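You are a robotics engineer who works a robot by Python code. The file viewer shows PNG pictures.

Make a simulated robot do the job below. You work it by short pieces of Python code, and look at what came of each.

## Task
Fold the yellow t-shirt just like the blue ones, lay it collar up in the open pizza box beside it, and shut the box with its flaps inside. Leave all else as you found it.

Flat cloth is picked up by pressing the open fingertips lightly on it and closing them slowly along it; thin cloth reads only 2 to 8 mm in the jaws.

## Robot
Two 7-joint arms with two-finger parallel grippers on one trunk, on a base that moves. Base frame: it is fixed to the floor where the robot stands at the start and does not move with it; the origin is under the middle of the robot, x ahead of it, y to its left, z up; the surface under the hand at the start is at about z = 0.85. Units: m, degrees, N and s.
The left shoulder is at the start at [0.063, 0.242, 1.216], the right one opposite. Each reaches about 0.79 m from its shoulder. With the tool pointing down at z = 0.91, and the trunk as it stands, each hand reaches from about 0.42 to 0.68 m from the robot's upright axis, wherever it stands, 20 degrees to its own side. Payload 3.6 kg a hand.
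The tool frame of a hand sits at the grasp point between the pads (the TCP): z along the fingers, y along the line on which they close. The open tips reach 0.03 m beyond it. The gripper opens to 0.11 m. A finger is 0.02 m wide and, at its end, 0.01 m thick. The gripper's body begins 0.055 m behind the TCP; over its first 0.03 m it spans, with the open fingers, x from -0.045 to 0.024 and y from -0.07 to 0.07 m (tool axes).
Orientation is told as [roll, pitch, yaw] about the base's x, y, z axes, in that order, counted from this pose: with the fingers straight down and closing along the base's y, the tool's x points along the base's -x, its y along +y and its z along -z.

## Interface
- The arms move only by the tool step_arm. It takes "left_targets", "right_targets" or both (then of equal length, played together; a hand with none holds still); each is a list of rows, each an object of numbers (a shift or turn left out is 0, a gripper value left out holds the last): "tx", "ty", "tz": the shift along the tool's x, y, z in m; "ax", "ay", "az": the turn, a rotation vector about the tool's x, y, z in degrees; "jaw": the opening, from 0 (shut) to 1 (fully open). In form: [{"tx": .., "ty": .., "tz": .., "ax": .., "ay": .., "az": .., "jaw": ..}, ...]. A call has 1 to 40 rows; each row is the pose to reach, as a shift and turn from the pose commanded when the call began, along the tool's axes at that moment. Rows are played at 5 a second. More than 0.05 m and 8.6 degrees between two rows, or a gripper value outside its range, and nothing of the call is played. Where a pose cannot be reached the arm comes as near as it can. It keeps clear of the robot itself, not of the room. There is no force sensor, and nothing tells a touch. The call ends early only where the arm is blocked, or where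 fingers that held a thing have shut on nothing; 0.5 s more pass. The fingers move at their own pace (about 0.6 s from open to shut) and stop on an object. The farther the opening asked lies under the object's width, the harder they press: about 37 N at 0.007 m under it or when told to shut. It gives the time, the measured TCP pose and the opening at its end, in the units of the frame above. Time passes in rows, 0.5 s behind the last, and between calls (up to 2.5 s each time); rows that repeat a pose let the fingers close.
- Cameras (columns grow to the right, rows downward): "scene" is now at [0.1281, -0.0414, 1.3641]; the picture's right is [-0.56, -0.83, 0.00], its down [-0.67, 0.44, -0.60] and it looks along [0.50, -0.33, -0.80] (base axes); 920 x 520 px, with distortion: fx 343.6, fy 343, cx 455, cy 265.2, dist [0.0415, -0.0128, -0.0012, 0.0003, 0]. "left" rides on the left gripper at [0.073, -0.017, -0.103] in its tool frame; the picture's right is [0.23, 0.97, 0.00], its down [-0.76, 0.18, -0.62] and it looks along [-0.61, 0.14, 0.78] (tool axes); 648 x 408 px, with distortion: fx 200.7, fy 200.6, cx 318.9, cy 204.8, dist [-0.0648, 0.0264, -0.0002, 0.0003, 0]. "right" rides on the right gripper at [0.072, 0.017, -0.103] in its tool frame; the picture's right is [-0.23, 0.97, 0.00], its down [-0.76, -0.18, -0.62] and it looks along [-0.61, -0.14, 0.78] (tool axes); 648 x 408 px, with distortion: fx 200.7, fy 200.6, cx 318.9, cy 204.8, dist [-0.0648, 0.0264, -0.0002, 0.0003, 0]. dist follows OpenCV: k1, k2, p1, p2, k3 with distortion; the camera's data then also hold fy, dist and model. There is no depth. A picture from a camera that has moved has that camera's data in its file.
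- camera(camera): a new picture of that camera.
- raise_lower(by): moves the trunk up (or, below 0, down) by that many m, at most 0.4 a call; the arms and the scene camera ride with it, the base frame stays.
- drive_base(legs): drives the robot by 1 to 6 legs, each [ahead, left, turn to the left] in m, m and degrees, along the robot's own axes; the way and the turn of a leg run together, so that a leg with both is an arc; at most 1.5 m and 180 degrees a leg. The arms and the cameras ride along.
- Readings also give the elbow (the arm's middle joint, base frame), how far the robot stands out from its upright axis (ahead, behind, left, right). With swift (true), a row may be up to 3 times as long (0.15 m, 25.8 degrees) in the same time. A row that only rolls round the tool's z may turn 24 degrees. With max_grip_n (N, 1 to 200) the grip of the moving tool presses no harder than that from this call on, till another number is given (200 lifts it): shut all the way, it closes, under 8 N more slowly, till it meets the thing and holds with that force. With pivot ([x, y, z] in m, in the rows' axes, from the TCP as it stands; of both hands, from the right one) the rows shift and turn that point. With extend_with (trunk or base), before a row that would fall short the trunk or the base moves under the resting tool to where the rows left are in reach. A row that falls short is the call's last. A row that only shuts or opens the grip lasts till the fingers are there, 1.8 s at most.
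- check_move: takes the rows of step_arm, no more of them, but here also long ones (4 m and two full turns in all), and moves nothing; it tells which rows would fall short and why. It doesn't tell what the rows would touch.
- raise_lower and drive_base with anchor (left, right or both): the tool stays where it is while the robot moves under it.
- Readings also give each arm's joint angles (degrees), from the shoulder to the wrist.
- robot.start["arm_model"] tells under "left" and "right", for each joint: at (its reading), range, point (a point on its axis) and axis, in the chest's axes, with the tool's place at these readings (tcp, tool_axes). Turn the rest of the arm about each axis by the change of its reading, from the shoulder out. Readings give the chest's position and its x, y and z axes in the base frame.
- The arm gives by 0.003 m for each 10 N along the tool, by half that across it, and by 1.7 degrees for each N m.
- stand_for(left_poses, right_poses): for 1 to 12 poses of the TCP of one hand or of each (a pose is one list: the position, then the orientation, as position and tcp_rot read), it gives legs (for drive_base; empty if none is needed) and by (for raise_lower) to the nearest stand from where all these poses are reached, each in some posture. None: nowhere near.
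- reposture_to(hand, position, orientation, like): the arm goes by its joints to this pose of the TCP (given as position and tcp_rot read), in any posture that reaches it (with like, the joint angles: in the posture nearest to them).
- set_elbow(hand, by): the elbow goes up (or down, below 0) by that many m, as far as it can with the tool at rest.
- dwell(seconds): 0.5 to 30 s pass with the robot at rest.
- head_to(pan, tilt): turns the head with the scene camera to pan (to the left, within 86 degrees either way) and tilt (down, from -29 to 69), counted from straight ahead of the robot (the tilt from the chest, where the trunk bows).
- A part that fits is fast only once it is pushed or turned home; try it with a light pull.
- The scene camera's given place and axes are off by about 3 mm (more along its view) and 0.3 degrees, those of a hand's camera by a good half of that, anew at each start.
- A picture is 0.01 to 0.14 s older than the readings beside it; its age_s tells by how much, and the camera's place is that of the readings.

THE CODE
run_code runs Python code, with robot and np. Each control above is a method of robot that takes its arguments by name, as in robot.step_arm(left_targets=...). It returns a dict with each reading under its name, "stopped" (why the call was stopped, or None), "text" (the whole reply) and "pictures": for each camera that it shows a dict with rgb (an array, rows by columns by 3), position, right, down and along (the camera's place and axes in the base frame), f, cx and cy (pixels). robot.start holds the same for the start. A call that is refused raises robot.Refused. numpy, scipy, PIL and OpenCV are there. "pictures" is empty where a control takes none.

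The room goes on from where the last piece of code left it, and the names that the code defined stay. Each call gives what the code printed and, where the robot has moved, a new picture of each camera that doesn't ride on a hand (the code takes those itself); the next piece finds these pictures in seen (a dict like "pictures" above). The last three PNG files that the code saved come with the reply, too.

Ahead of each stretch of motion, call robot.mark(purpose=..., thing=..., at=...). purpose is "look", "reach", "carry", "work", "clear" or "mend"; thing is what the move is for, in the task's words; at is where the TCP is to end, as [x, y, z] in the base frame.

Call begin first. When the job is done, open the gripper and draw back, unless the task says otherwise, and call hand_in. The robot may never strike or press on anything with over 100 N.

Request:
begin()

```text
The code runs in /workdir/runs/start0.
time: 0.0
left_position: [0.3511, -0.0134, 0.9863]
left_tcp_rot: [0.1, -0.4, 0.1]
left_grip_width: 0.1101
left_joint angles: [94.2, 11.2, -94.8, 111.8, 117.9, -104.3, 133.7]
left_elbow: [0.375, 0.2741, 1.1992]
right_position: [0.3125, -0.405, 1.0588]
right_tcp_rot: [0.4, 0.0, 0.4]
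right_grip_width: 0.1101
right_joint angles: [15.4, 118.5, -18.1, 131.6, -94.4, 77.4, -171.2]
right_elbow: [0.0701, -0.52, 1.3601]
trunk travel left (down, up): [-0.331, 0.432]
robot x, y, heading: [-0.0002, 0.0023, 0.1]
stands out: [0.44, 0.27, 0.33, 0.6]
chest position: [0.0439, -0.0004, 1.2182]
chest axes: [[0.9926, 0.0, -0.1211], [0.0, 1.0, 0.0002], [0.1211, -0.0002, 0.9926]]
head pan, tilt: [-33.7, 53.1]
at 0 s; pictures: scene
```

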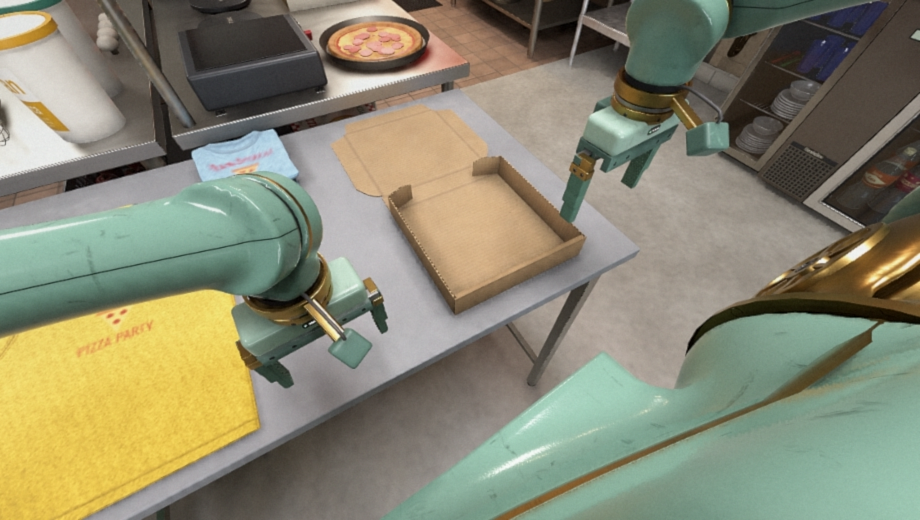

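```python
import numpy as np, cv2, json
from PIL import Image
print(robot.start.keys())
for k,v in robot.start.items():
    if k not in('pictures','text'): print(k, v)
p=robot.start['pictures']['scene']
print({k:v for k,v in p.items() if k!='rgb'})
def save(p,name,scale=1):
    im=Image.fromarray(p['rgb'])
    if scale!=1: im=im.resize((int(im.width*scale),int(im.height*scale)),Image.LANCZOS)
    im.save(name)
L=robot.camera(camera='left'); R=robot.camera(camera='right')
save(L['pictures']['left'],'l.png',1.5); save(R['pictures']['right'],'r.png',1.5)
save(p,'s.png',2)
print({k:v for k,v in L['pictures']['left'].items() if k!='rgb'})
```

```text
dict_keys(['stopped', 'text', 'time', 'left_position', 'left_tcp_rot', 'left_grip_width', 'left_joint angles', 'left_elbow', 'right_position', 'right_tcp_rot', 'right_grip_width', 'right_joint angles', 'right_elbow', 'trunk travel left (down, up)', 'robot x, y, heading', 'stands out', 'chest position', 'chest axes', 'head pan, tilt', 'pictures', 'arm_model'])
stopped None
time 0.0
left_position [0.3511, -0.0134, 0.9863]
left_tcp_rot [0.1, -0.4, 0.1]
left_grip_width 0.1101
left_joint angles [94.2, 11.2, -94.8, 111.8, 117.9, -104.3, 133.7]
left_elbow [0.375, 0.2741, 1.1992]
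right_position [0.3125, -0.405, 1.0588]
right_tcp_rot [0.4, 0.0, 0.4]
right_grip_width 0.1101
right_joint angles [15.4, 118.5, -18.1, 131.6, -94.4, 77.4, -171.2]
right_elbow [0.0701, -0.52, 1.3601]
trunk travel left (down, up) [-0.331, 0.432]
robot x, y, heading [-0.0002, 0.0023, 0.1]
stands out [0.44, 0.27, 0.33, 0.6]
chest position [0.0439, -0.0004, 1.2182]
chest axes [[0.9926, 0.0, -0.1211], [0.0, 1.0, 0.0002], [0.1211, -0.0002, 0.9926]]
head pan, tilt [-33.7, 53.1]
arm_model {'left': {'at': [94.19, 11.22, -94.75, 111.75, 117.92, -104.28, 133.7], 'range': [[-66.0, 170.0], [-23.0, 147.0], [-147.0, 147.0], [2.0, 144.0], [-164.0, 164.0], [-164.0, 164.0], [-172.0, 172.0]], 'point': [[0.0195, 0.1739, 0.0002], [0.0195, 0.2419, 0.0002], [0.111, 0.2602, 0.0069], [0.3305, 0.2741, 0.0206], [0.3428, 0.1785, 0.0136], [0.3081, -0.0134, -0.0041], [0.3151, -0.0133, -0.0586]], 'axis': [[0.0, -1.0, 0.0002], [-0.0735, 0.0002, 0.9973], [-0.9783, -0.1945, -0.072], [0.0571, 0.0811, -0.9951], [0.1773, 0.98, 0.09], [-0.6862, 0.5963, 0.4167], [-0.1279, -0.0015, 0.9918]], 'slides': [False, False, False, False, False, False, False], 'tcp': [0.3324, -0.0131, -0.1925], 'tool_axes': [[-0.9918, -0.002, -0.1279], [-0.0022, 1.0, 0.0012], [0.1279, 0.0015, -0.9918]]}, 'right': {'at': [15.4, 118.54, -18.05, 131.59, -94.4, 77.41, -171.18], 'range': [[-66.0, 170.0], [-23.0, 147.0], [-147.0, 147.0], [2.0, 144.0], [-164.0, 164.0], [-164.0, 164.0], [-172.0, 172.0]], 'point': [[0.0195, -0.1734, 0.0002], [0.0195, -0.2415, 0.0003], [0.0076, -0.3237, 0.0434], [0.0087, -0.5199, 0.1437], [0.101, -0.4983, 0.1247], [0.2623, -0.4058, 0.0634], [0.269, -0.4055, 0.0088]], 'axis': [[0.0, -1.0, 0.0002], [-0.964, 0.0, -0.2659], [-0.1271, -0.8784, 0.4607], [0.0767, 0.4544, 0.8875], [0.824, 0.4724, -0.313], [-0.0777, 0.8581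, -0.5075], [0.121, 0.0067, -0.9926]], 'slides': [False, False, False, False, False, False, False], 'tcp': [0.2853, -0.4046, -0.1252], 'tool_axes': [[-0.9926, -0.0068, -0.1211], [-0.0075, 1.0, 0.0059], [0.121, 0.0067, -0.9926]]}}
{'position': array([ 0.1281, -0.0414,  1.3641]), 'right': array([-5.552e-01, -8.317e-01,  1.000e-04]), 'down': array([-0.6657,  0.4443, -0.5995]), 'along': array([ 0.4986, -0.3329, -0.8004]), 'f': 343.6, 'cx': 455.0, 'cy': 265.2, 'fy': 343.0, 'dist': array([ 0.0415, -0.0128, -0.0012,  0.0003,  0.    ]), 'model': 'radial', 'age_s': 0.037}
{'position': array([ 0.2779, -0.0307,  1.0888]), 'right': array([-0.2292,  0.9734,  0.    ]), 'down': array([0.7579, 0.1784, 0.6275]), 'along': array([ 0.6108,  0.1438, -0.7786]), 'f': 200.7, 'cx': 318.9, 'cy': 204.8, 'fy': 200.6, 'dist': array([-0.0648,  0.0264, -0.0002,  0.0003,  0.    ]), 'model': 'radial', 'age_s': 0.02}
at 0 s; pictures: l.png, r.png, s.png
```

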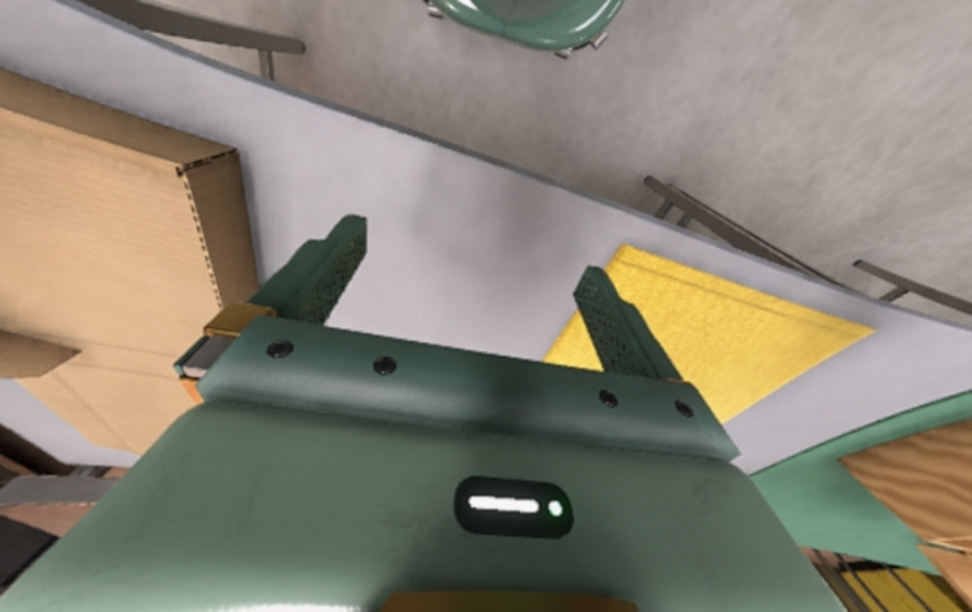

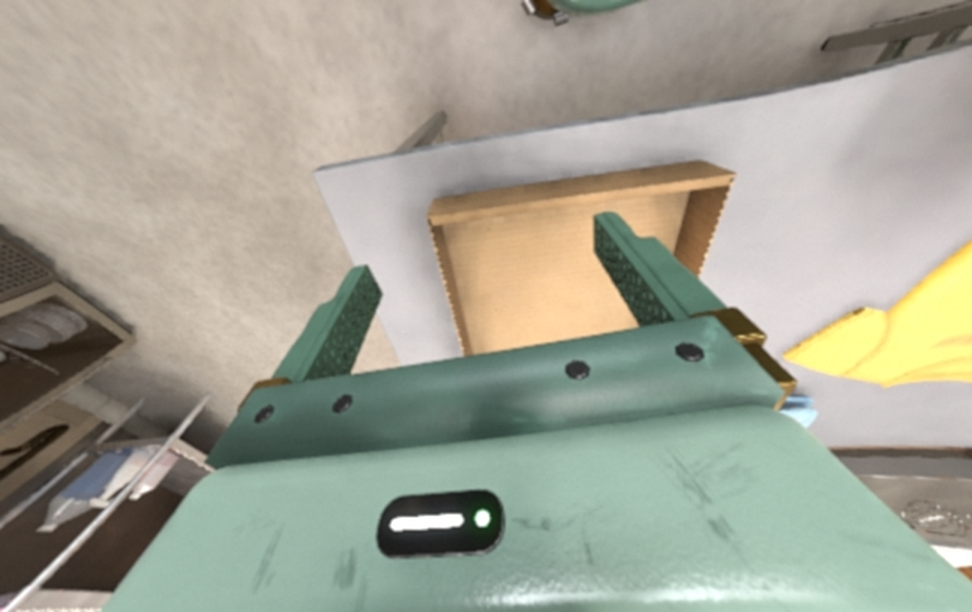

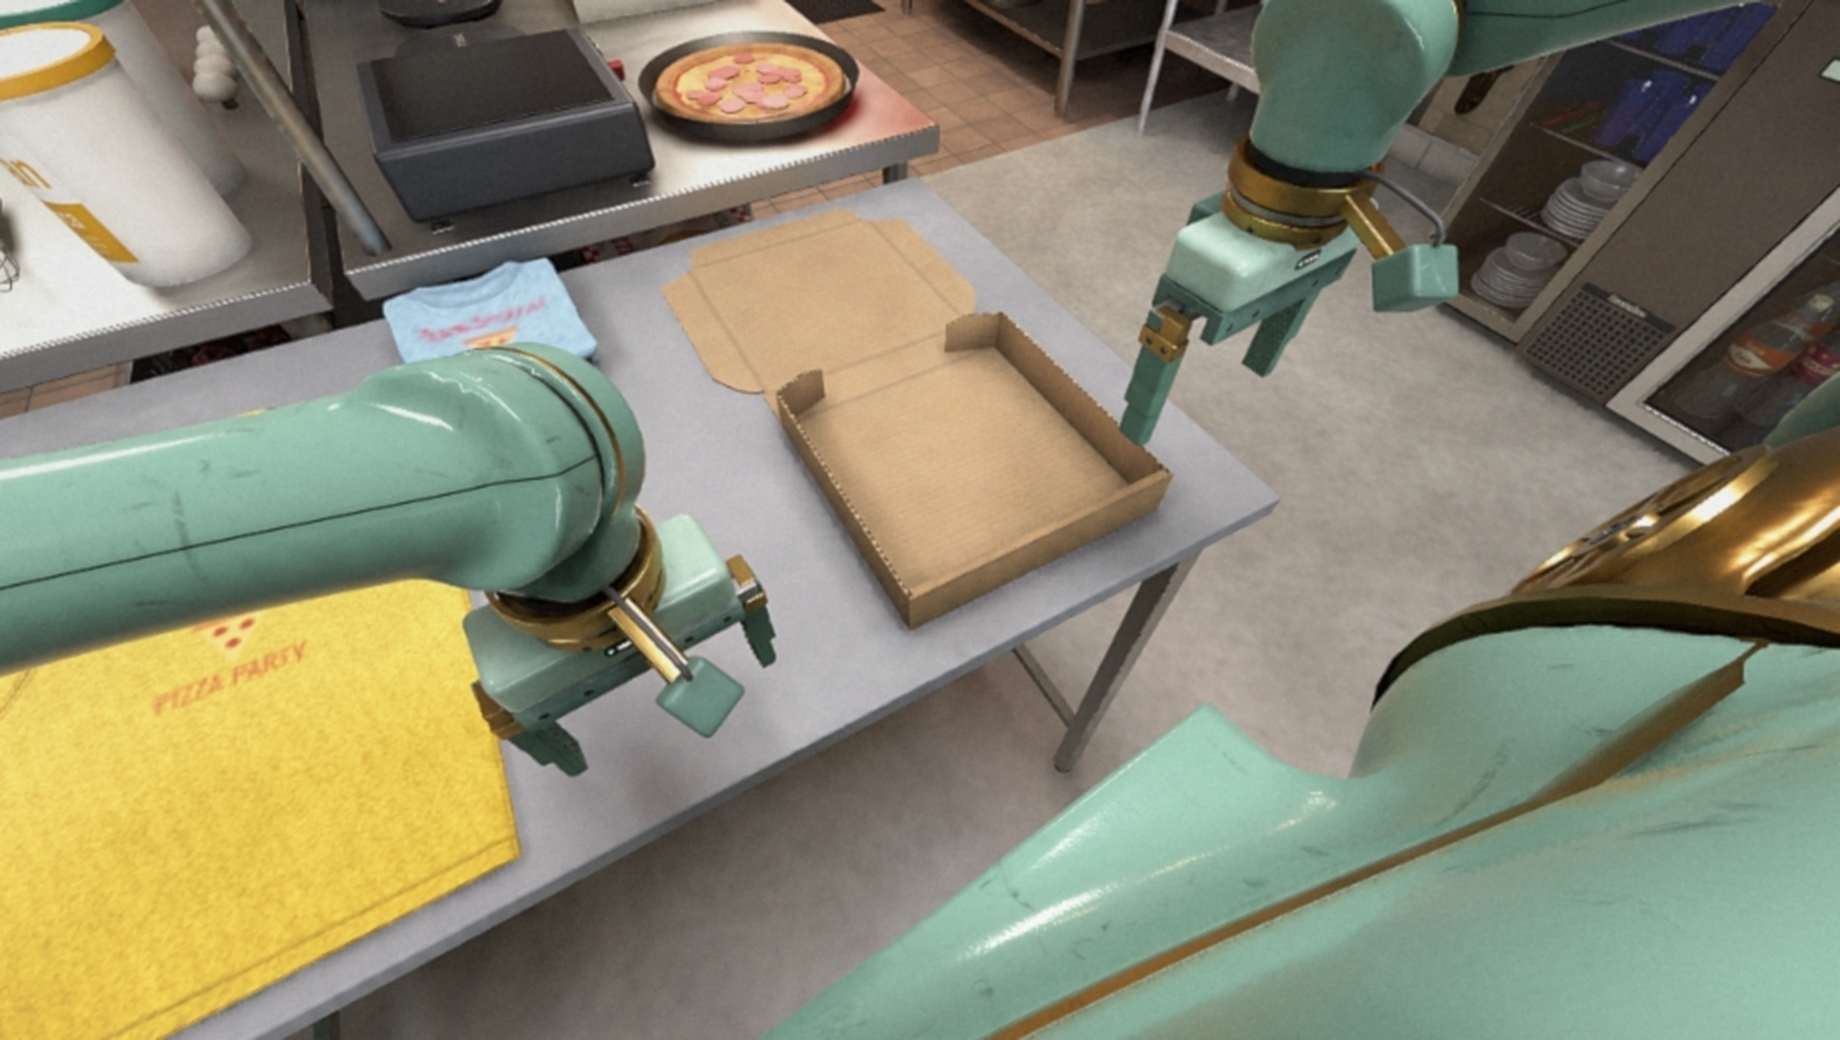

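```python
from scipy.spatial.transform import Rotation as Rot
def K_(p): return np.array([[p['f'],0,p['cx']],[0,p.get('fy',p['f']),p['cy']],[0,0,1.]])
def Rc(p):
    M=np.array([p['right'],p['down'],p['along']],float)
    U,_,Vt=np.linalg.svd(M); return U@Vt
def proj(p,X):
    X=np.atleast_2d(np.array(X,float))
    c=(X-p['position'])@Rc(p).T
    x=c[:,0]/c[:,2]; y=c[:,1]/c[:,2]
    k1,k2,p1,p2,k3=p['dist']
    r2=x*x+y*y; d=1+k1*r2+k2*r2**2+k3*r2**3
    xd=x*d+2*p1*x*y+p2*(r2+2*x*x); yd=y*d+p1*(r2+2*y*y)+2*p2*x*y
    u=p['f']*xd+p['cx']; v=p.get('fy',p['f'])*yd+p['cy']
    bad=(c[:,2]<=0.01)|(r2>4.5)
    u[bad]=-1e4; v[bad]=-1e4
    return np.stack([u,v],1)
def ray(p,uv):
    uv=np.array(uv,float).reshape(-1,1,2)
    n=cv2.undistortPointsIter(uv,K_(p),np.array(p['dist'],float),None,None,(3,100,1e-9)).reshape(-1,2)
    d=np.c_[n,np.ones(len(n))]@Rc(p)
    return d/np.linalg.norm(d,axis=1,keepdims=True)
def onz(p,uv,z):
    d=ray(p,uv); t=(z-p['position'][2])/d[:,2]
    return p['position']+d*t[:,None]
def tri(obs):
    A=np.zeros((3,3)); b=np.zeros(3)
    for p,uv in obs:
        d=ray(p,uv)[0]; M=np.eye(3)-np.outer(d,d); A+=M; b+=M@p['position']
    X=np.linalg.solve(A,b)
    return X,[np.round(proj(p,X)[0]-uv,1) for p,uv in obs]
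def ortho(p,name,z=0.85,xr=(0.2,1.1),yr=(-0.7,0.8),res=0.001,grid=0.1,pts=None):
    xs=np.arange(xr[1],xr[0],-res); ys=np.arange(yr[1],yr[0],-res)
    Y,X=np.meshgrid(ys,xs)
    uv=proj(p,np.c_[X.ravel(),Y.ravel(),np.full(X.size,z)]).astype(np.float32)
    im=cv2.remap(p['rgb'],uv[:,0].reshape(X.shape),uv[:,1].reshape(X.shape),cv2.INTER_CUBIC)
    im=np.ascontiguousarray(im)
    if grid:
        ov=im.copy()
        for x in np.arange(np.ceil(xr[0]/grid)*grid,xr[1],grid):
            r=int(round((xr[1]-x)/res)); cv2.line(ov,(0,r),(im.shape[1],r),(255,255,255),1); cv2.putText(im,'%.2f'%x,(2,r-2),0,0.45,(255,0,0),1); cv2.putText(ov,'%.2f'%x,(2,r-2),0,0.45,(255,0,0),1)
        for y in np.arange(np.ceil(yr[0]/grid)*grid,yr[1],grid):
            c=int(round((yr[1]-y)/res)); cv2.line(ov,(c,0),(c,im.shape[0]),(255,255,255),1); cv2.putText(im,'%.2f'%y,(c+2,12),0,0.45,(255,0,0),1); cv2.putText(ov,'%.2f'%y,(c+2,12),0,0.45,(255,0,0),1)
        im=cv2.addWeighted(im,0.7,ov,0.3,0)
    if pts is not None:
        for q in pts: cv2.circle(im,(int((yr[1]-q[1])/res),int((xr[1]-q[0])/res)),4,(255,0,255),1)
    if name: Image.fromarray(im).save(name)
    return im
def crop(p,name,box,scale=4,ticks=True):
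    x0,y0,x1,y1=box
    im=np.array(Image.fromarray(p['rgb']).crop(box).resize((int((x1-x0)*scale),int((y1-y0)*scale)),Image.BICUBIC))
    if ticks:
        st=10 if (x1-x0)<200 else 20
        for x in range((x0//st+1)*st,x1,st):
            c=int((x-x0+0.5)*scale); cv2.line(im,(c,0),(c,6),(255,0,0),1)
            if x%(2*st)==0: cv2.putText(im,str(x),(c-12,18),0,0.4,(255,0,0),1)
        for y in range((y0//st+1)*st,y1,st):
            c=int((y-y0+0.5)*scale); cv2.line(im,(0,c),(6,c),(255,0,0),1)
            if y%(2*st)==0: cv2.putText(im,str(y),(8,c+4),0,0.4,(255,0,0),1)
    Image.fromarray(im).save(name)
S0=p; L0=L['pictures']['left']; R0=R['pictures']['right']
ortho(S0,'o.png')
ortho(R0,'o2.png')
crop(S0,'c.png',(180,110,330,200),8)
print(tri([(S0,(639,250)),(R0,(316/1.5,171/1.5))]))
print(tri([(S0,(260,428)),(L0,(626/1.5,245/1.5))]))
```

```text
(array([ 0.27644123, -0.55031744,  0.86766563]), [array([0.9, 0.3]), array([0.9, 0.9])])
(array([0.36131158, 0.11712979, 0.8602795 ]), [array([-0.6, -0.7]), array([ 0.1, -1. ])])
at 0 s; pictures: o.png, o2.png, c.png
```

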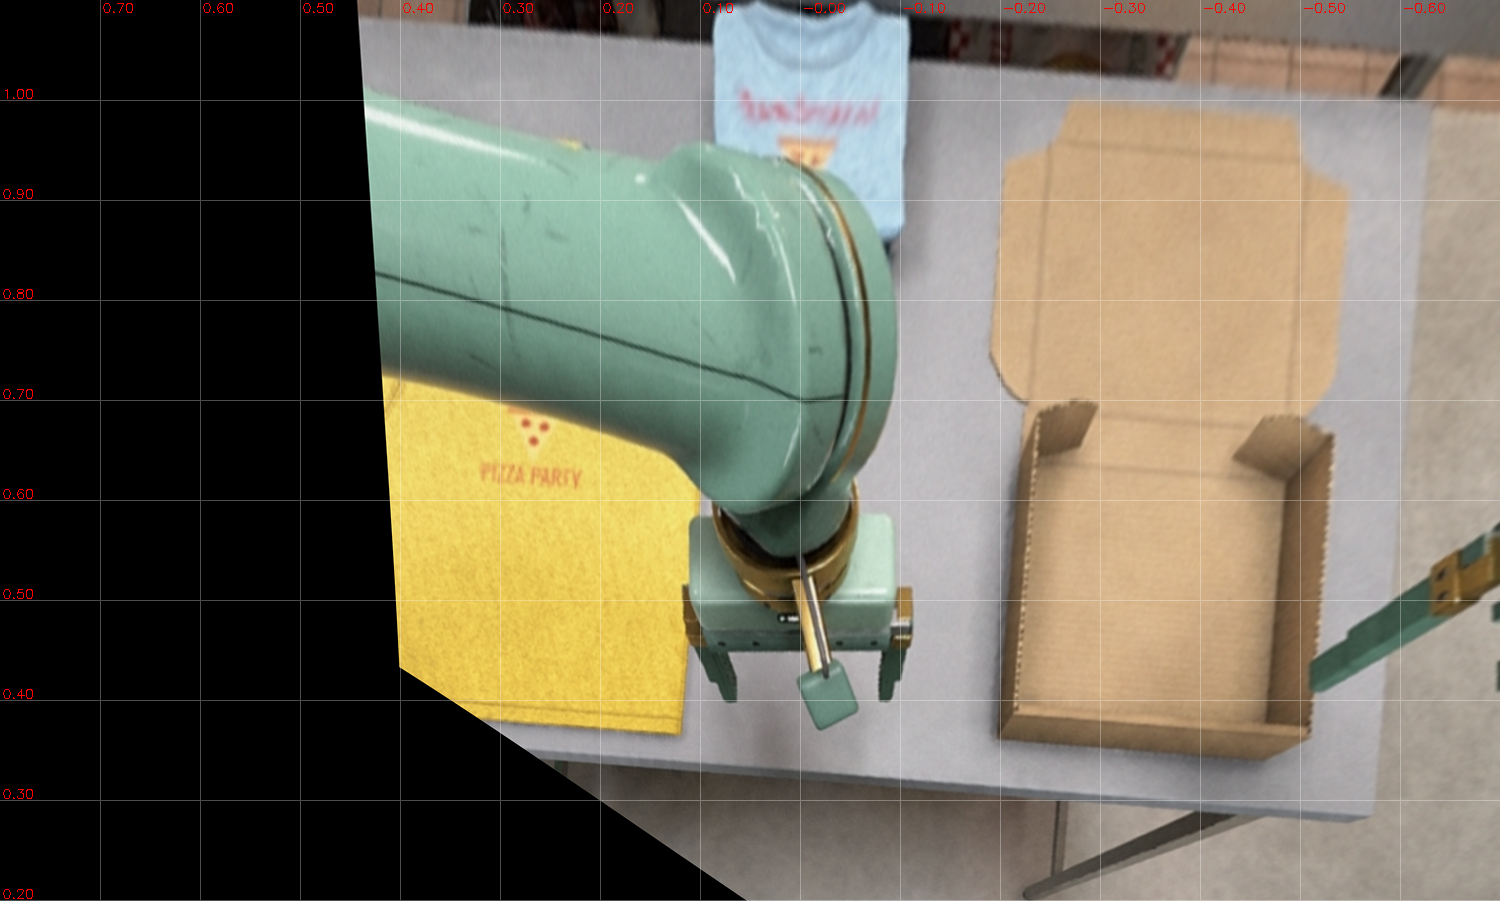

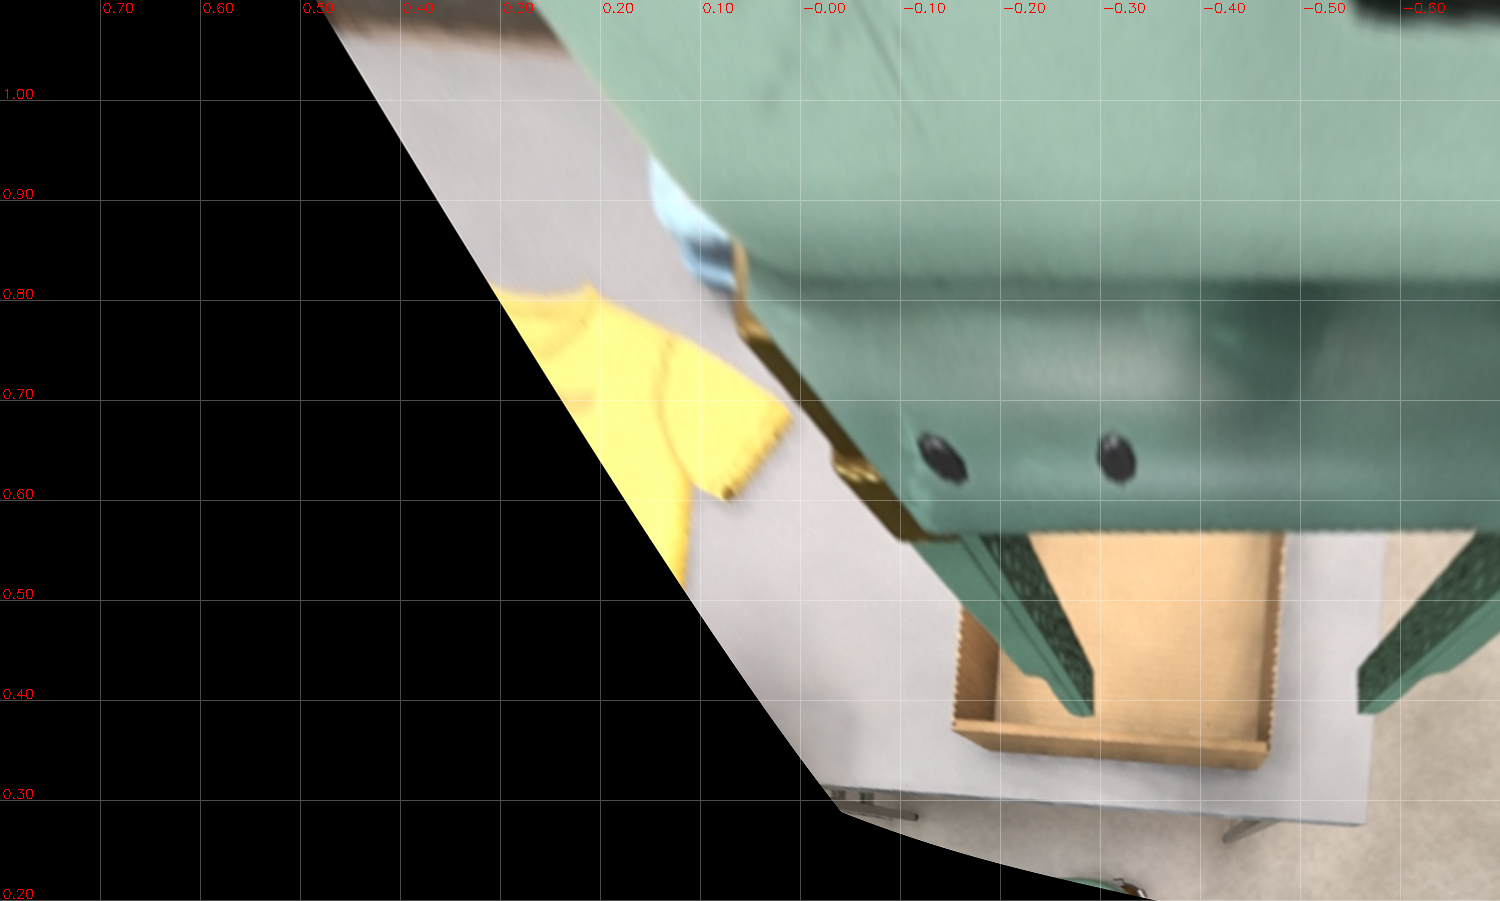

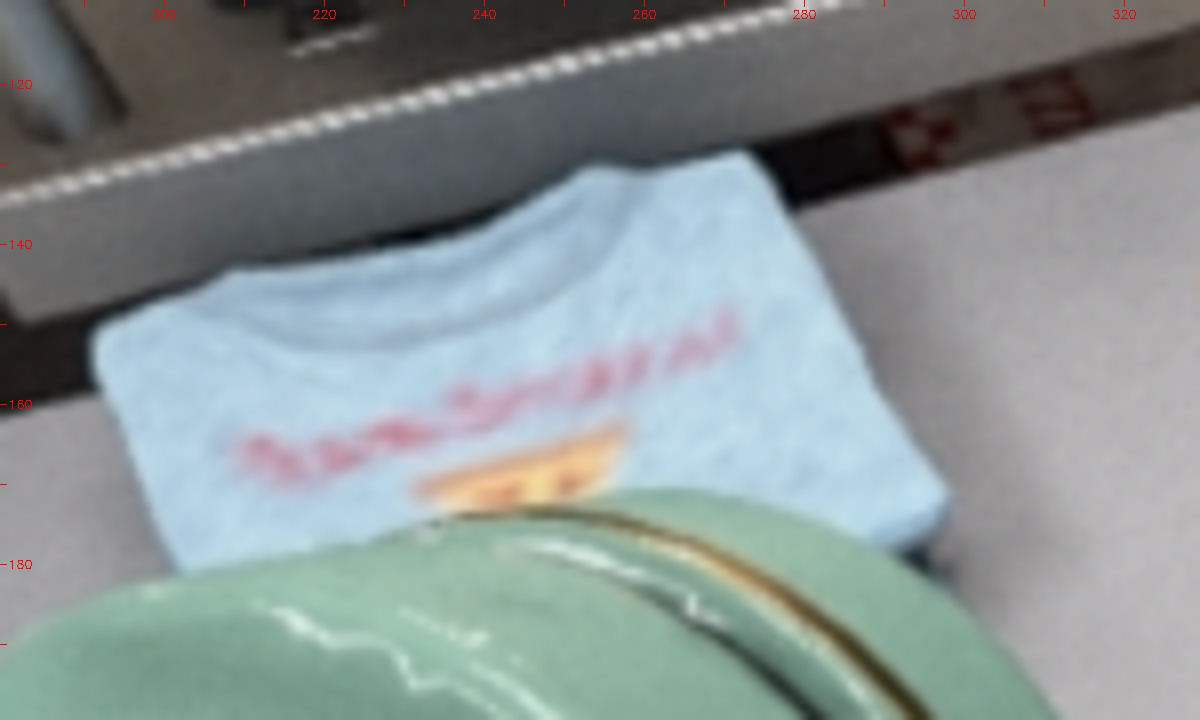

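```python
R0m=np.diag([-1.,1,-1])
def rpy2R(r): return Rot.from_euler('xyz',r,degrees=True).as_matrix()@R0m
def R2rpy(M): return Rot.from_matrix(M@R0m.T).as_euler('xyz',degrees=True)
last=dict(robot.start)
cmd={h:[np.array(last[h+'_position']),rpy2R(last[h+'_tcp_rot']),1.0] for h in('left','right')}
def sync(r,hands=('left','right')):
    for h in hands:
        cmd[h][0]=np.array(r[h+'_position']); cmd[h][1]=rpy2R(r[h+'_tcp_rot'])
def row(h,P,M,j=None):
    P0,M0,_=cmd[h]
    t=M0.T@(np.array(P)-P0); a=Rot.from_matrix(M0.T@M).as_rotvec(degrees=True)
    d=dict(tx=t[0],ty=t[1],tz=t[2],ax=a[0],ay=a[1],az=a[2])
    if j is not None: d['jaw']=j
    return {k:float(v) for k,v in d.items()}
def show(r):
    print('t',r['time'],'stopped',r['stopped'])
    for h in('left','right'): print(' ',h,r[h+'_position'],r[h+'_tcp_rot'],'w',r[h+'_grip_width'],'q',r[h+'_joint angles'],'elb',r[h+'_elbow'])
    print('  base',r['robot x, y, heading'],'chest',r['chest position'],r['chest axes'][0],'trunk',r['trunk travel left (down, up)'],'out',r['stands out'])
for P in ([0.33,0.42,1.06],[0.40,0.50,1.05],[0.35,0.55,1.05]):
    r=robot.check_move(left_targets=[row('left',P,rpy2R([0,0,0]))]); print(r['text'])
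robot.mark(purpose='look',thing='yellow t-shirt',at=list(last['left_position']))
r=robot.head_to(pan=15,tilt=50); show(r); print(r['pictures'].keys())
```

```text
every row is in reach
every row is in reach
every row is in reach
t 1.6 stopped None
  left [0.3511, -0.0134, 0.9863] [0.1, -0.4, 0.1] w 0.1101 q [94.2, 11.2, -94.8, 111.8, 117.9, -104.3, 133.7] elb [0.375, 0.2741, 1.1992]
  right [0.3124, -0.405, 1.0588] [0.4, 0.0, 0.4] w 0.1101 q [15.4, 118.5, -18.1, 131.6, -94.4, 77.4, -171.2] elb [0.0701, -0.52, 1.3601]
  base [-0.0002, 0.0023, 0.1] chest [0.0439, -0.0004, 1.2182] [0.9926, 0.0, -0.1211] trunk [-0.331, 0.432] out [0.44, 0.27, 0.33, 0.6]
dict_keys([])
at 2 s; pictures: scene
```

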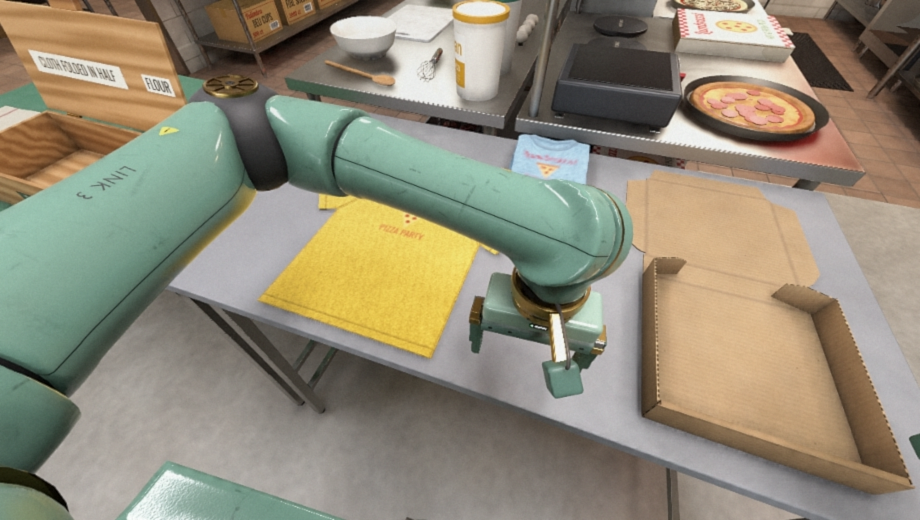

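```python
from scipy.spatial.transform import Slerp
S1=seen['scene']
def interp(h,wps,n=None,step=0.04,ang=7.5):
    """wps: list of (P,M,jaw); returns list of (P,M,jaw) rows"""
    P0,M0,j0=cmd[h]; out=[]
    for k,w in enumerate(wps):
        P,M,j=w[:3]
        P=P0 if P is None else np.array(P,float); M=M0 if M is None else M; j=j0 if j is None else j
        a=Rot.from_matrix(M0.T@M).as_rotvec()
        m=w[3] if len(w)>3 else max(1,int(np.ceil(max(np.linalg.norm(P-P0)/step,np.degrees(np.linalg.norm(a))/ang)-1e-9)))
        for i in range(1,m+1):
            s=i/m; out.append((P0+(P-P0)*s,M0@Rot.from_rotvec(a*s).as_matrix(),j0+(j-j0)*s))
        P0,M0,j0=P,M,j
    return out
def play(left=None,right=None,check=False,quiet=False,**kw):
    global last
    tr={h:t for h,t in(('left',left),('right',right)) if t}
    n=max(len(t) for t in tr.values())
    for h in tr: tr[h]=list(tr[h])+[tr[h][-1]]*(n-len(tr[h]))
    if check:
        idx=np.unique(np.linspace(0,n-1,min(n,40)).round().astype(int))
        r=robot.check_move(**{h+'_targets':[row(h,*tr[h][i]) for i in idx] for h in tr}); print(r['text']); return r
    for i in range(0,n,40):
        r=robot.step_arm(**{h+'_targets':[row(h,*w) for w in tr[h][i:i+40]] for h in tr},**kw)
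        last=r
        for h in tr:
            w=tr[h][i:i+40][-1]; cmd[h]=[np.array(w[0]),w[1],w[2]]
        if r['stopped']:
            print('STOPPED',r['text']); sync(r,tr.keys()); break
    if not quiet: show(r)
    for h in tr:
        e=np.array(r[h+'_position'])-cmd[h][0]
        print('  err',h,np.round(e*1000,1),'mm',round(np.degrees(Rot.from_matrix(rpy2R(r[h+'_tcp_rot']).T@cmd[h][1]).magnitude()),1),'deg')
    return r
robot.mark(purpose='look',thing='yellow t-shirt',at=[0.33,0.52,1.06])
r=play(left=interp('left',[([0.33,0.52,1.06],rpy2R([0,0,0]),1.0)],step=0.045))
print(r['text'])
```

```text
t 4.4 stopped None
  left [0.3285, 0.5201, 1.0599] [-0.1, 0.0, -0.1] w 0.1101 q [95.6, 99.2, -82.3, 111.6, 132.4, -118.0, 52.3] elb [0.042, 0.554, 1.22]
  right [0.3123, -0.4047, 1.0592] [0.4, 0.0, 0.4] w 0.1101 q [15.6, 118.6, -18.1, 131.6, -94.2, 77.5, -171.3] elb [0.0699, -0.5199, 1.3591]
  base [-0.0002, 0.0023, 0.1] chest [0.0441, 0.0003, 1.2175] [0.9926, 0.0, -0.1215] trunk [-0.331, 0.432] out [0.39, 0.27, 0.62, 0.6]
  err left [-1.5  0.1 -0.1] mm 0.1 deg
time: 4.4
left_position: [0.3285, 0.5201, 1.0599]
left_tcp_rot: [-0.1, 0.0, -0.1]
left_grip_width: 0.1101
left_joint angles: [95.6, 99.2, -82.3, 111.6, 132.4, -118.0, 52.3]
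left_elbow: [0.042, 0.554, 1.22]
right_position: [0.3123, -0.4047, 1.0592]
right_tcp_rot: [0.4, 0.0, 0.4]
right_grip_width: 0.1101
right_joint angles: [15.6, 118.6, -18.1, 131.6, -94.2, 77.5, -171.3]
right_elbow: [0.0699, -0.5199, 1.3591]
left joints allow a turn about the tool's z of: [230.0, -120.0]
trunk travel left (down, up): [-0.331, 0.432]
robot x, y, heading: [-0.0002, 0.0023, 0.1]
stands out: [0.39, 0.27, 0.62, 0.6]
chest position: [0.0441, 0.0003, 1.2175]
chest axes: [[0.9926, 0.0, -0.1215], [0.0, 1.0, -0.0001], [0.1215, 0.0001, 0.9926]]
head pan, tilt: [15.1, 49.9]
at 4 s; pictures: scene
```

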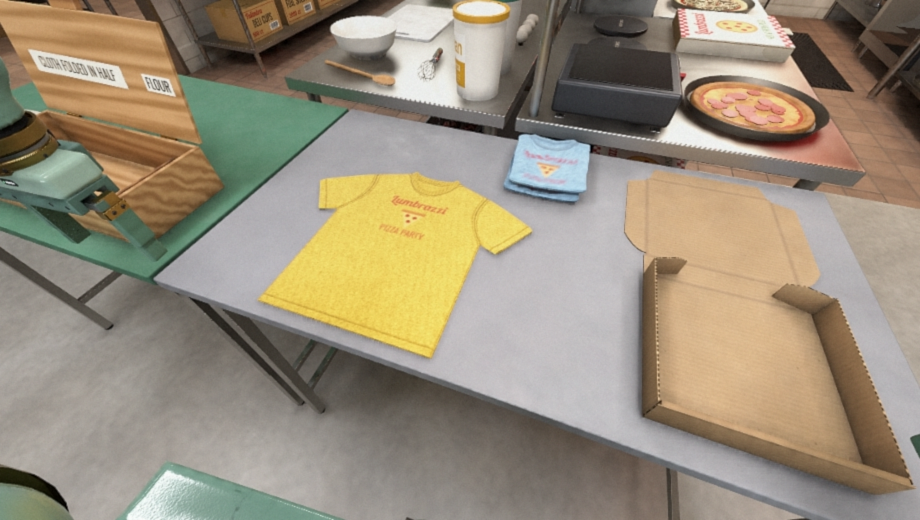

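```python
S2=seen['scene']
# average some frames to cut the grain
def avgpic(cam,n=6):
    ps=[robot.camera(camera=cam)['pictures'][cam] for _ in range(n)]
    q=dict(ps[-1]); q['rgb']=np.mean([a['rgb'].astype(float) for a in ps],0).round().astype(np.uint8); return q
S2=avgpic('scene')
ortho(S2,'o.png',z=0.857,xr=(0.25,1.15),yr=(-0.65,0.85))
crop(S2,'c.png',(490,120,610,215),10)
crop(S2,'c2.png',(240,150,560,370),4)
```

```text
at 4 s; pictures: o.png, c.png, c2.png
```

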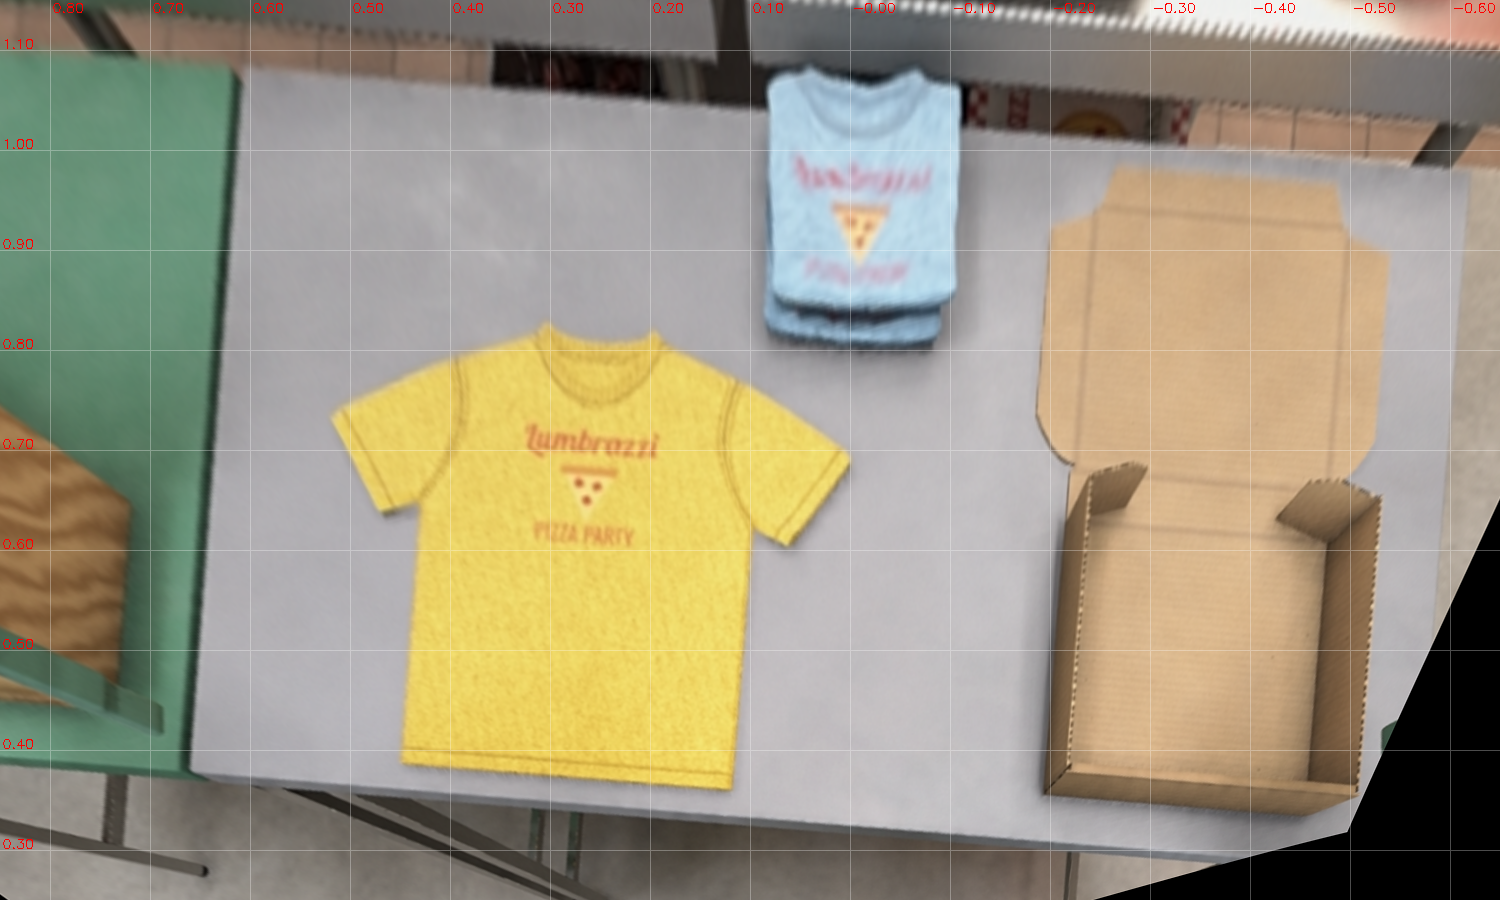

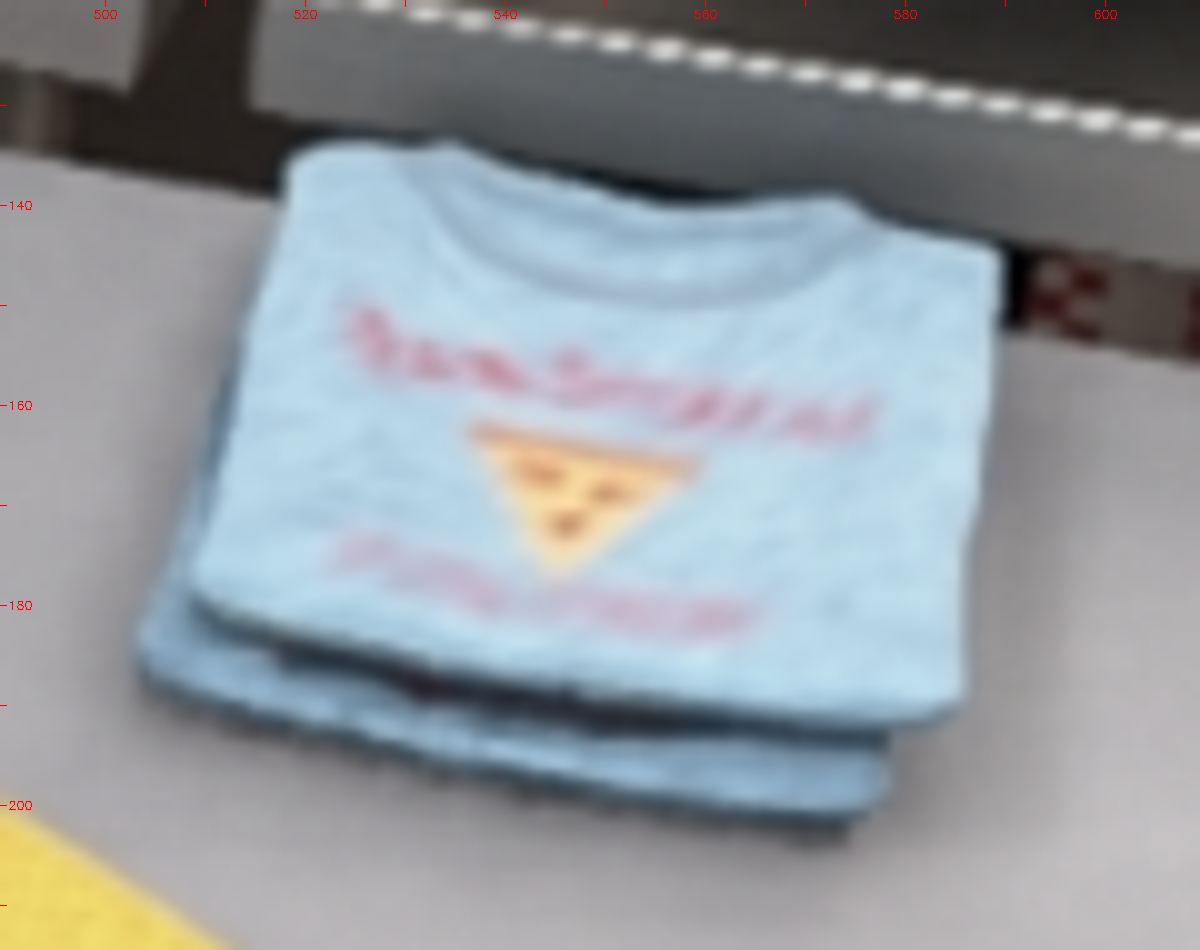

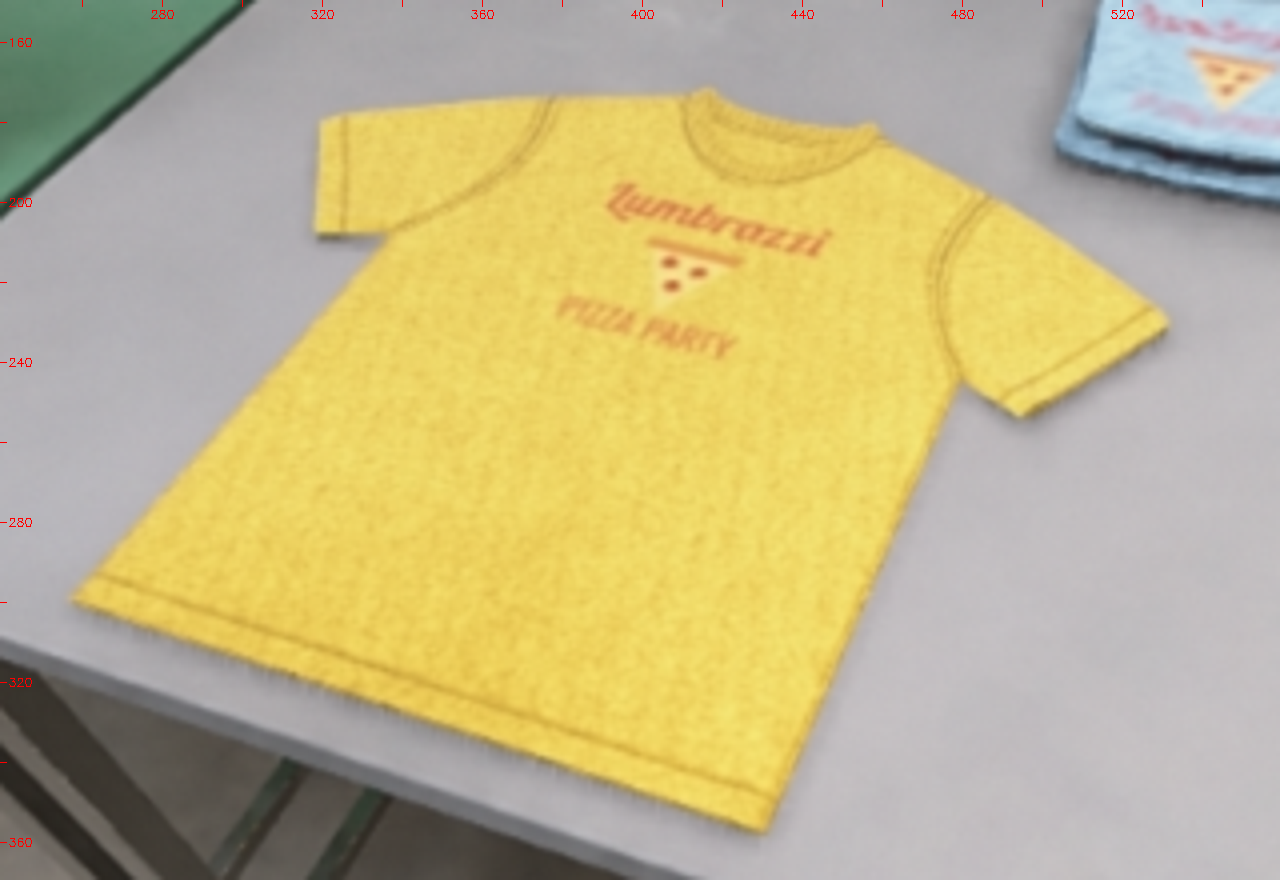

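```python
AM=robot.start['arm_model']
def fk_chest(h,q):
    m=AM[h]; Rr=np.eye(3); t=np.zeros(3); pts=[]; axs=[]
    for i in range(7):
        p=Rr@np.array(m['point'][i])+t; a=Rr@np.array(m['axis'][i]); a/=np.linalg.norm(a)
        pts.append(p); axs.append(a)
        Ri=Rot.from_rotvec(a*np.radians(q[i]-m['at'][i])).as_matrix()
        Rr=Ri@Rr; t=Ri@(t-p)+p
    return Rr@np.array(m['tcp'])+t, Rr@np.array(m['tool_axes']).T, np.array(pts), np.array(axs)
def chest(r): return np.array(r['chest position']), np.array(r['chest axes']).T
def fk(h,q,ch):
    P,M,pts,axs=fk_chest(h,q); c,C=ch
    return c+C@P, C@M, c+pts@C.T, axs@C.T
for h in('left','right'):
    P,M,pts,_=fk(h,last[h+'_joint angles'],chest(last)); print(h,P.round(4),R2rpy(M).round(1)); print(pts.round(3))
for x in (0.65,0.7,0.75,0.8):
    r=robot.check_move(left_targets=[row('left',[x,0.3,0.89],rpy2R([0,0,0]))]); print(x,r['text'])
for x in (0.4,0.35,0.3,0.25):
    r=robot.check_move(left_targets=[row('left',[x,0.2,0.89],rpy2R([0,0,0]))]); print(x,r['text'])
print(robot.stand_for(left_poses=[[0.40,0.43,0.89,0,0,0],[0.78,0.40,0.89,0,0,0]],right_poses=[[0.38,0.13,0.89,0,0,0],[0.77,0.13,0.89,0,0,0]]))
```

```text
left [0.3279 0.5207 1.0602] [-0.1  0.  -0. ]
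[[0.063 0.174 1.215]
 [0.063 0.242 1.215]
 [0.048 0.335 1.216]
 [0.042 0.555 1.22 ]
 [0.138 0.563 1.23 ]
 [0.328 0.521 1.25 ]
 [0.328 0.521 1.195]]
right [ 0.3118 -0.4041  1.0594] [0.5 0.  0.4]
[[ 0.063 -0.173  1.215]
 [ 0.063 -0.241  1.215]
 [ 0.057 -0.323  1.26 ]
 [ 0.07  -0.519  1.359]
 [ 0.159 -0.498  1.33 ]
 [ 0.312 -0.406  1.249]
 [ 0.312 -0.405  1.194]]
0.65 every row is in reach
0.7 left hand would fall short: row 1 (row 1: the arm is stretched; short by 0.063 m and 0.0 degrees; the last pose is in reach with the trunk moved by -0.25 m; with extend_with the robot looks for a place from which the rows are in reach)
0.75 left hand would fall short: row 1 (row 1: the arm is stretched; short by 0.121 m and 0.0 degrees; the last pose is in reach with the trunk moved by -0.25 m; with extend_with the robot looks for a place from which the rows are in reach)
0.8 left hand would fall short: row 1 (row 1: the arm is stretched; short by 0.177 m and 0.0 degrees; no clear posture reaches the last pose from here; it does with the base 0.1 m ahead and 0.0 to the left and the trunk moved by -0.3; with extend_with the robot looks for a place from which the rows are in reach)
0.4 every row is in reach
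0.35 every row is in reach
0.3 every row is in reach
0.25 left hand would fall short: row 1 (row 1: joint 4 at its end (1 is at the shoulder); short by 0.14 m and 0.0 degrees; the last pose is in reach with the trunk moved by 0.05 m; with extend_with the robot looks for a place from which the rows are in reach)
{'stopped': None, 'text': 'legs: None\nby: None', 'legs': None, 'by': None, 'pictures': {}}
at 4 s; pictures: scene
```

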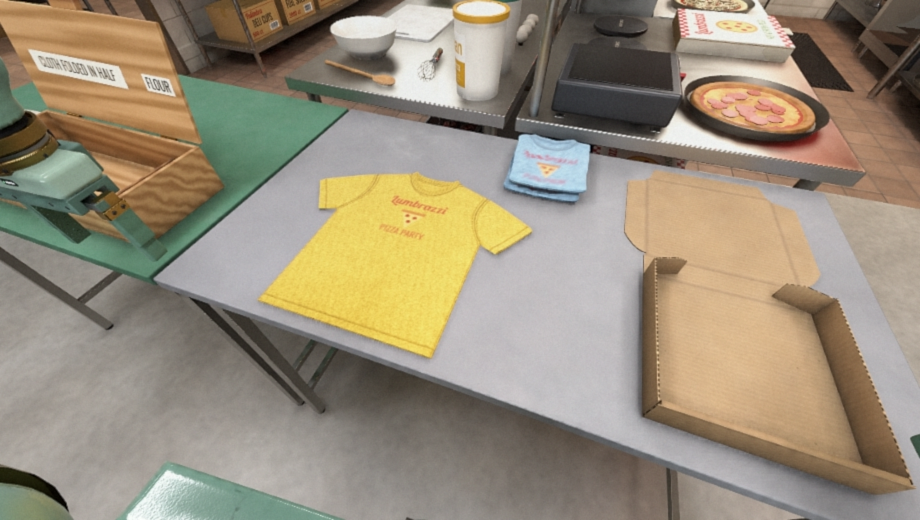

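```python
L1=avgpic('left',3); R1=avgpic('right',3)
save(L1,'l.png',2); save(R1,'r.png',2)
for P in ([0.78,0.25,0.89],[0.74,0.25,0.89],[0.70,0.25,0.89]):
    print(P,robot.stand_for(left_poses=[P+[0,0,0]])['text'])
print(robot.stand_for(left_poses=[[0.40,0.43,0.89,0,0,0],[0.70,0.40,0.89,0,0,0]],right_poses=[[0.38,0.13,0.89,0,0,0],[0.70,0.13,0.89,0,0,0]])['text'])
print(robot.stand_for(left_poses=[[0.40,0.43,0.89,0,0,0],[0.78,0.40,0.89,0,-30,0]],right_poses=[[0.38,0.13,0.89,0,0,0],[0.77,0.13,0.89,0,-30,0]])['text'])
```

```text
[0.78, 0.25, 0.89] legs: [[0.15, 0.075, 0.0], [0.0, 0.0, -15.0]]
by: -0.1
[0.74, 0.25, 0.89] legs: [[0.225, 0.0, 0.0]]
by: 0.0
[0.7, 0.25, 0.89] legs: [[0.15, 0.075, 0.0]]
by: -0.1
legs: [[0.225, 0.3, 0.0]]
by: 0.1
legs: [[0.225, 0.3, 0.0]]
by: 0.1
at 4 s; pictures: scene, l.png, r.png
```

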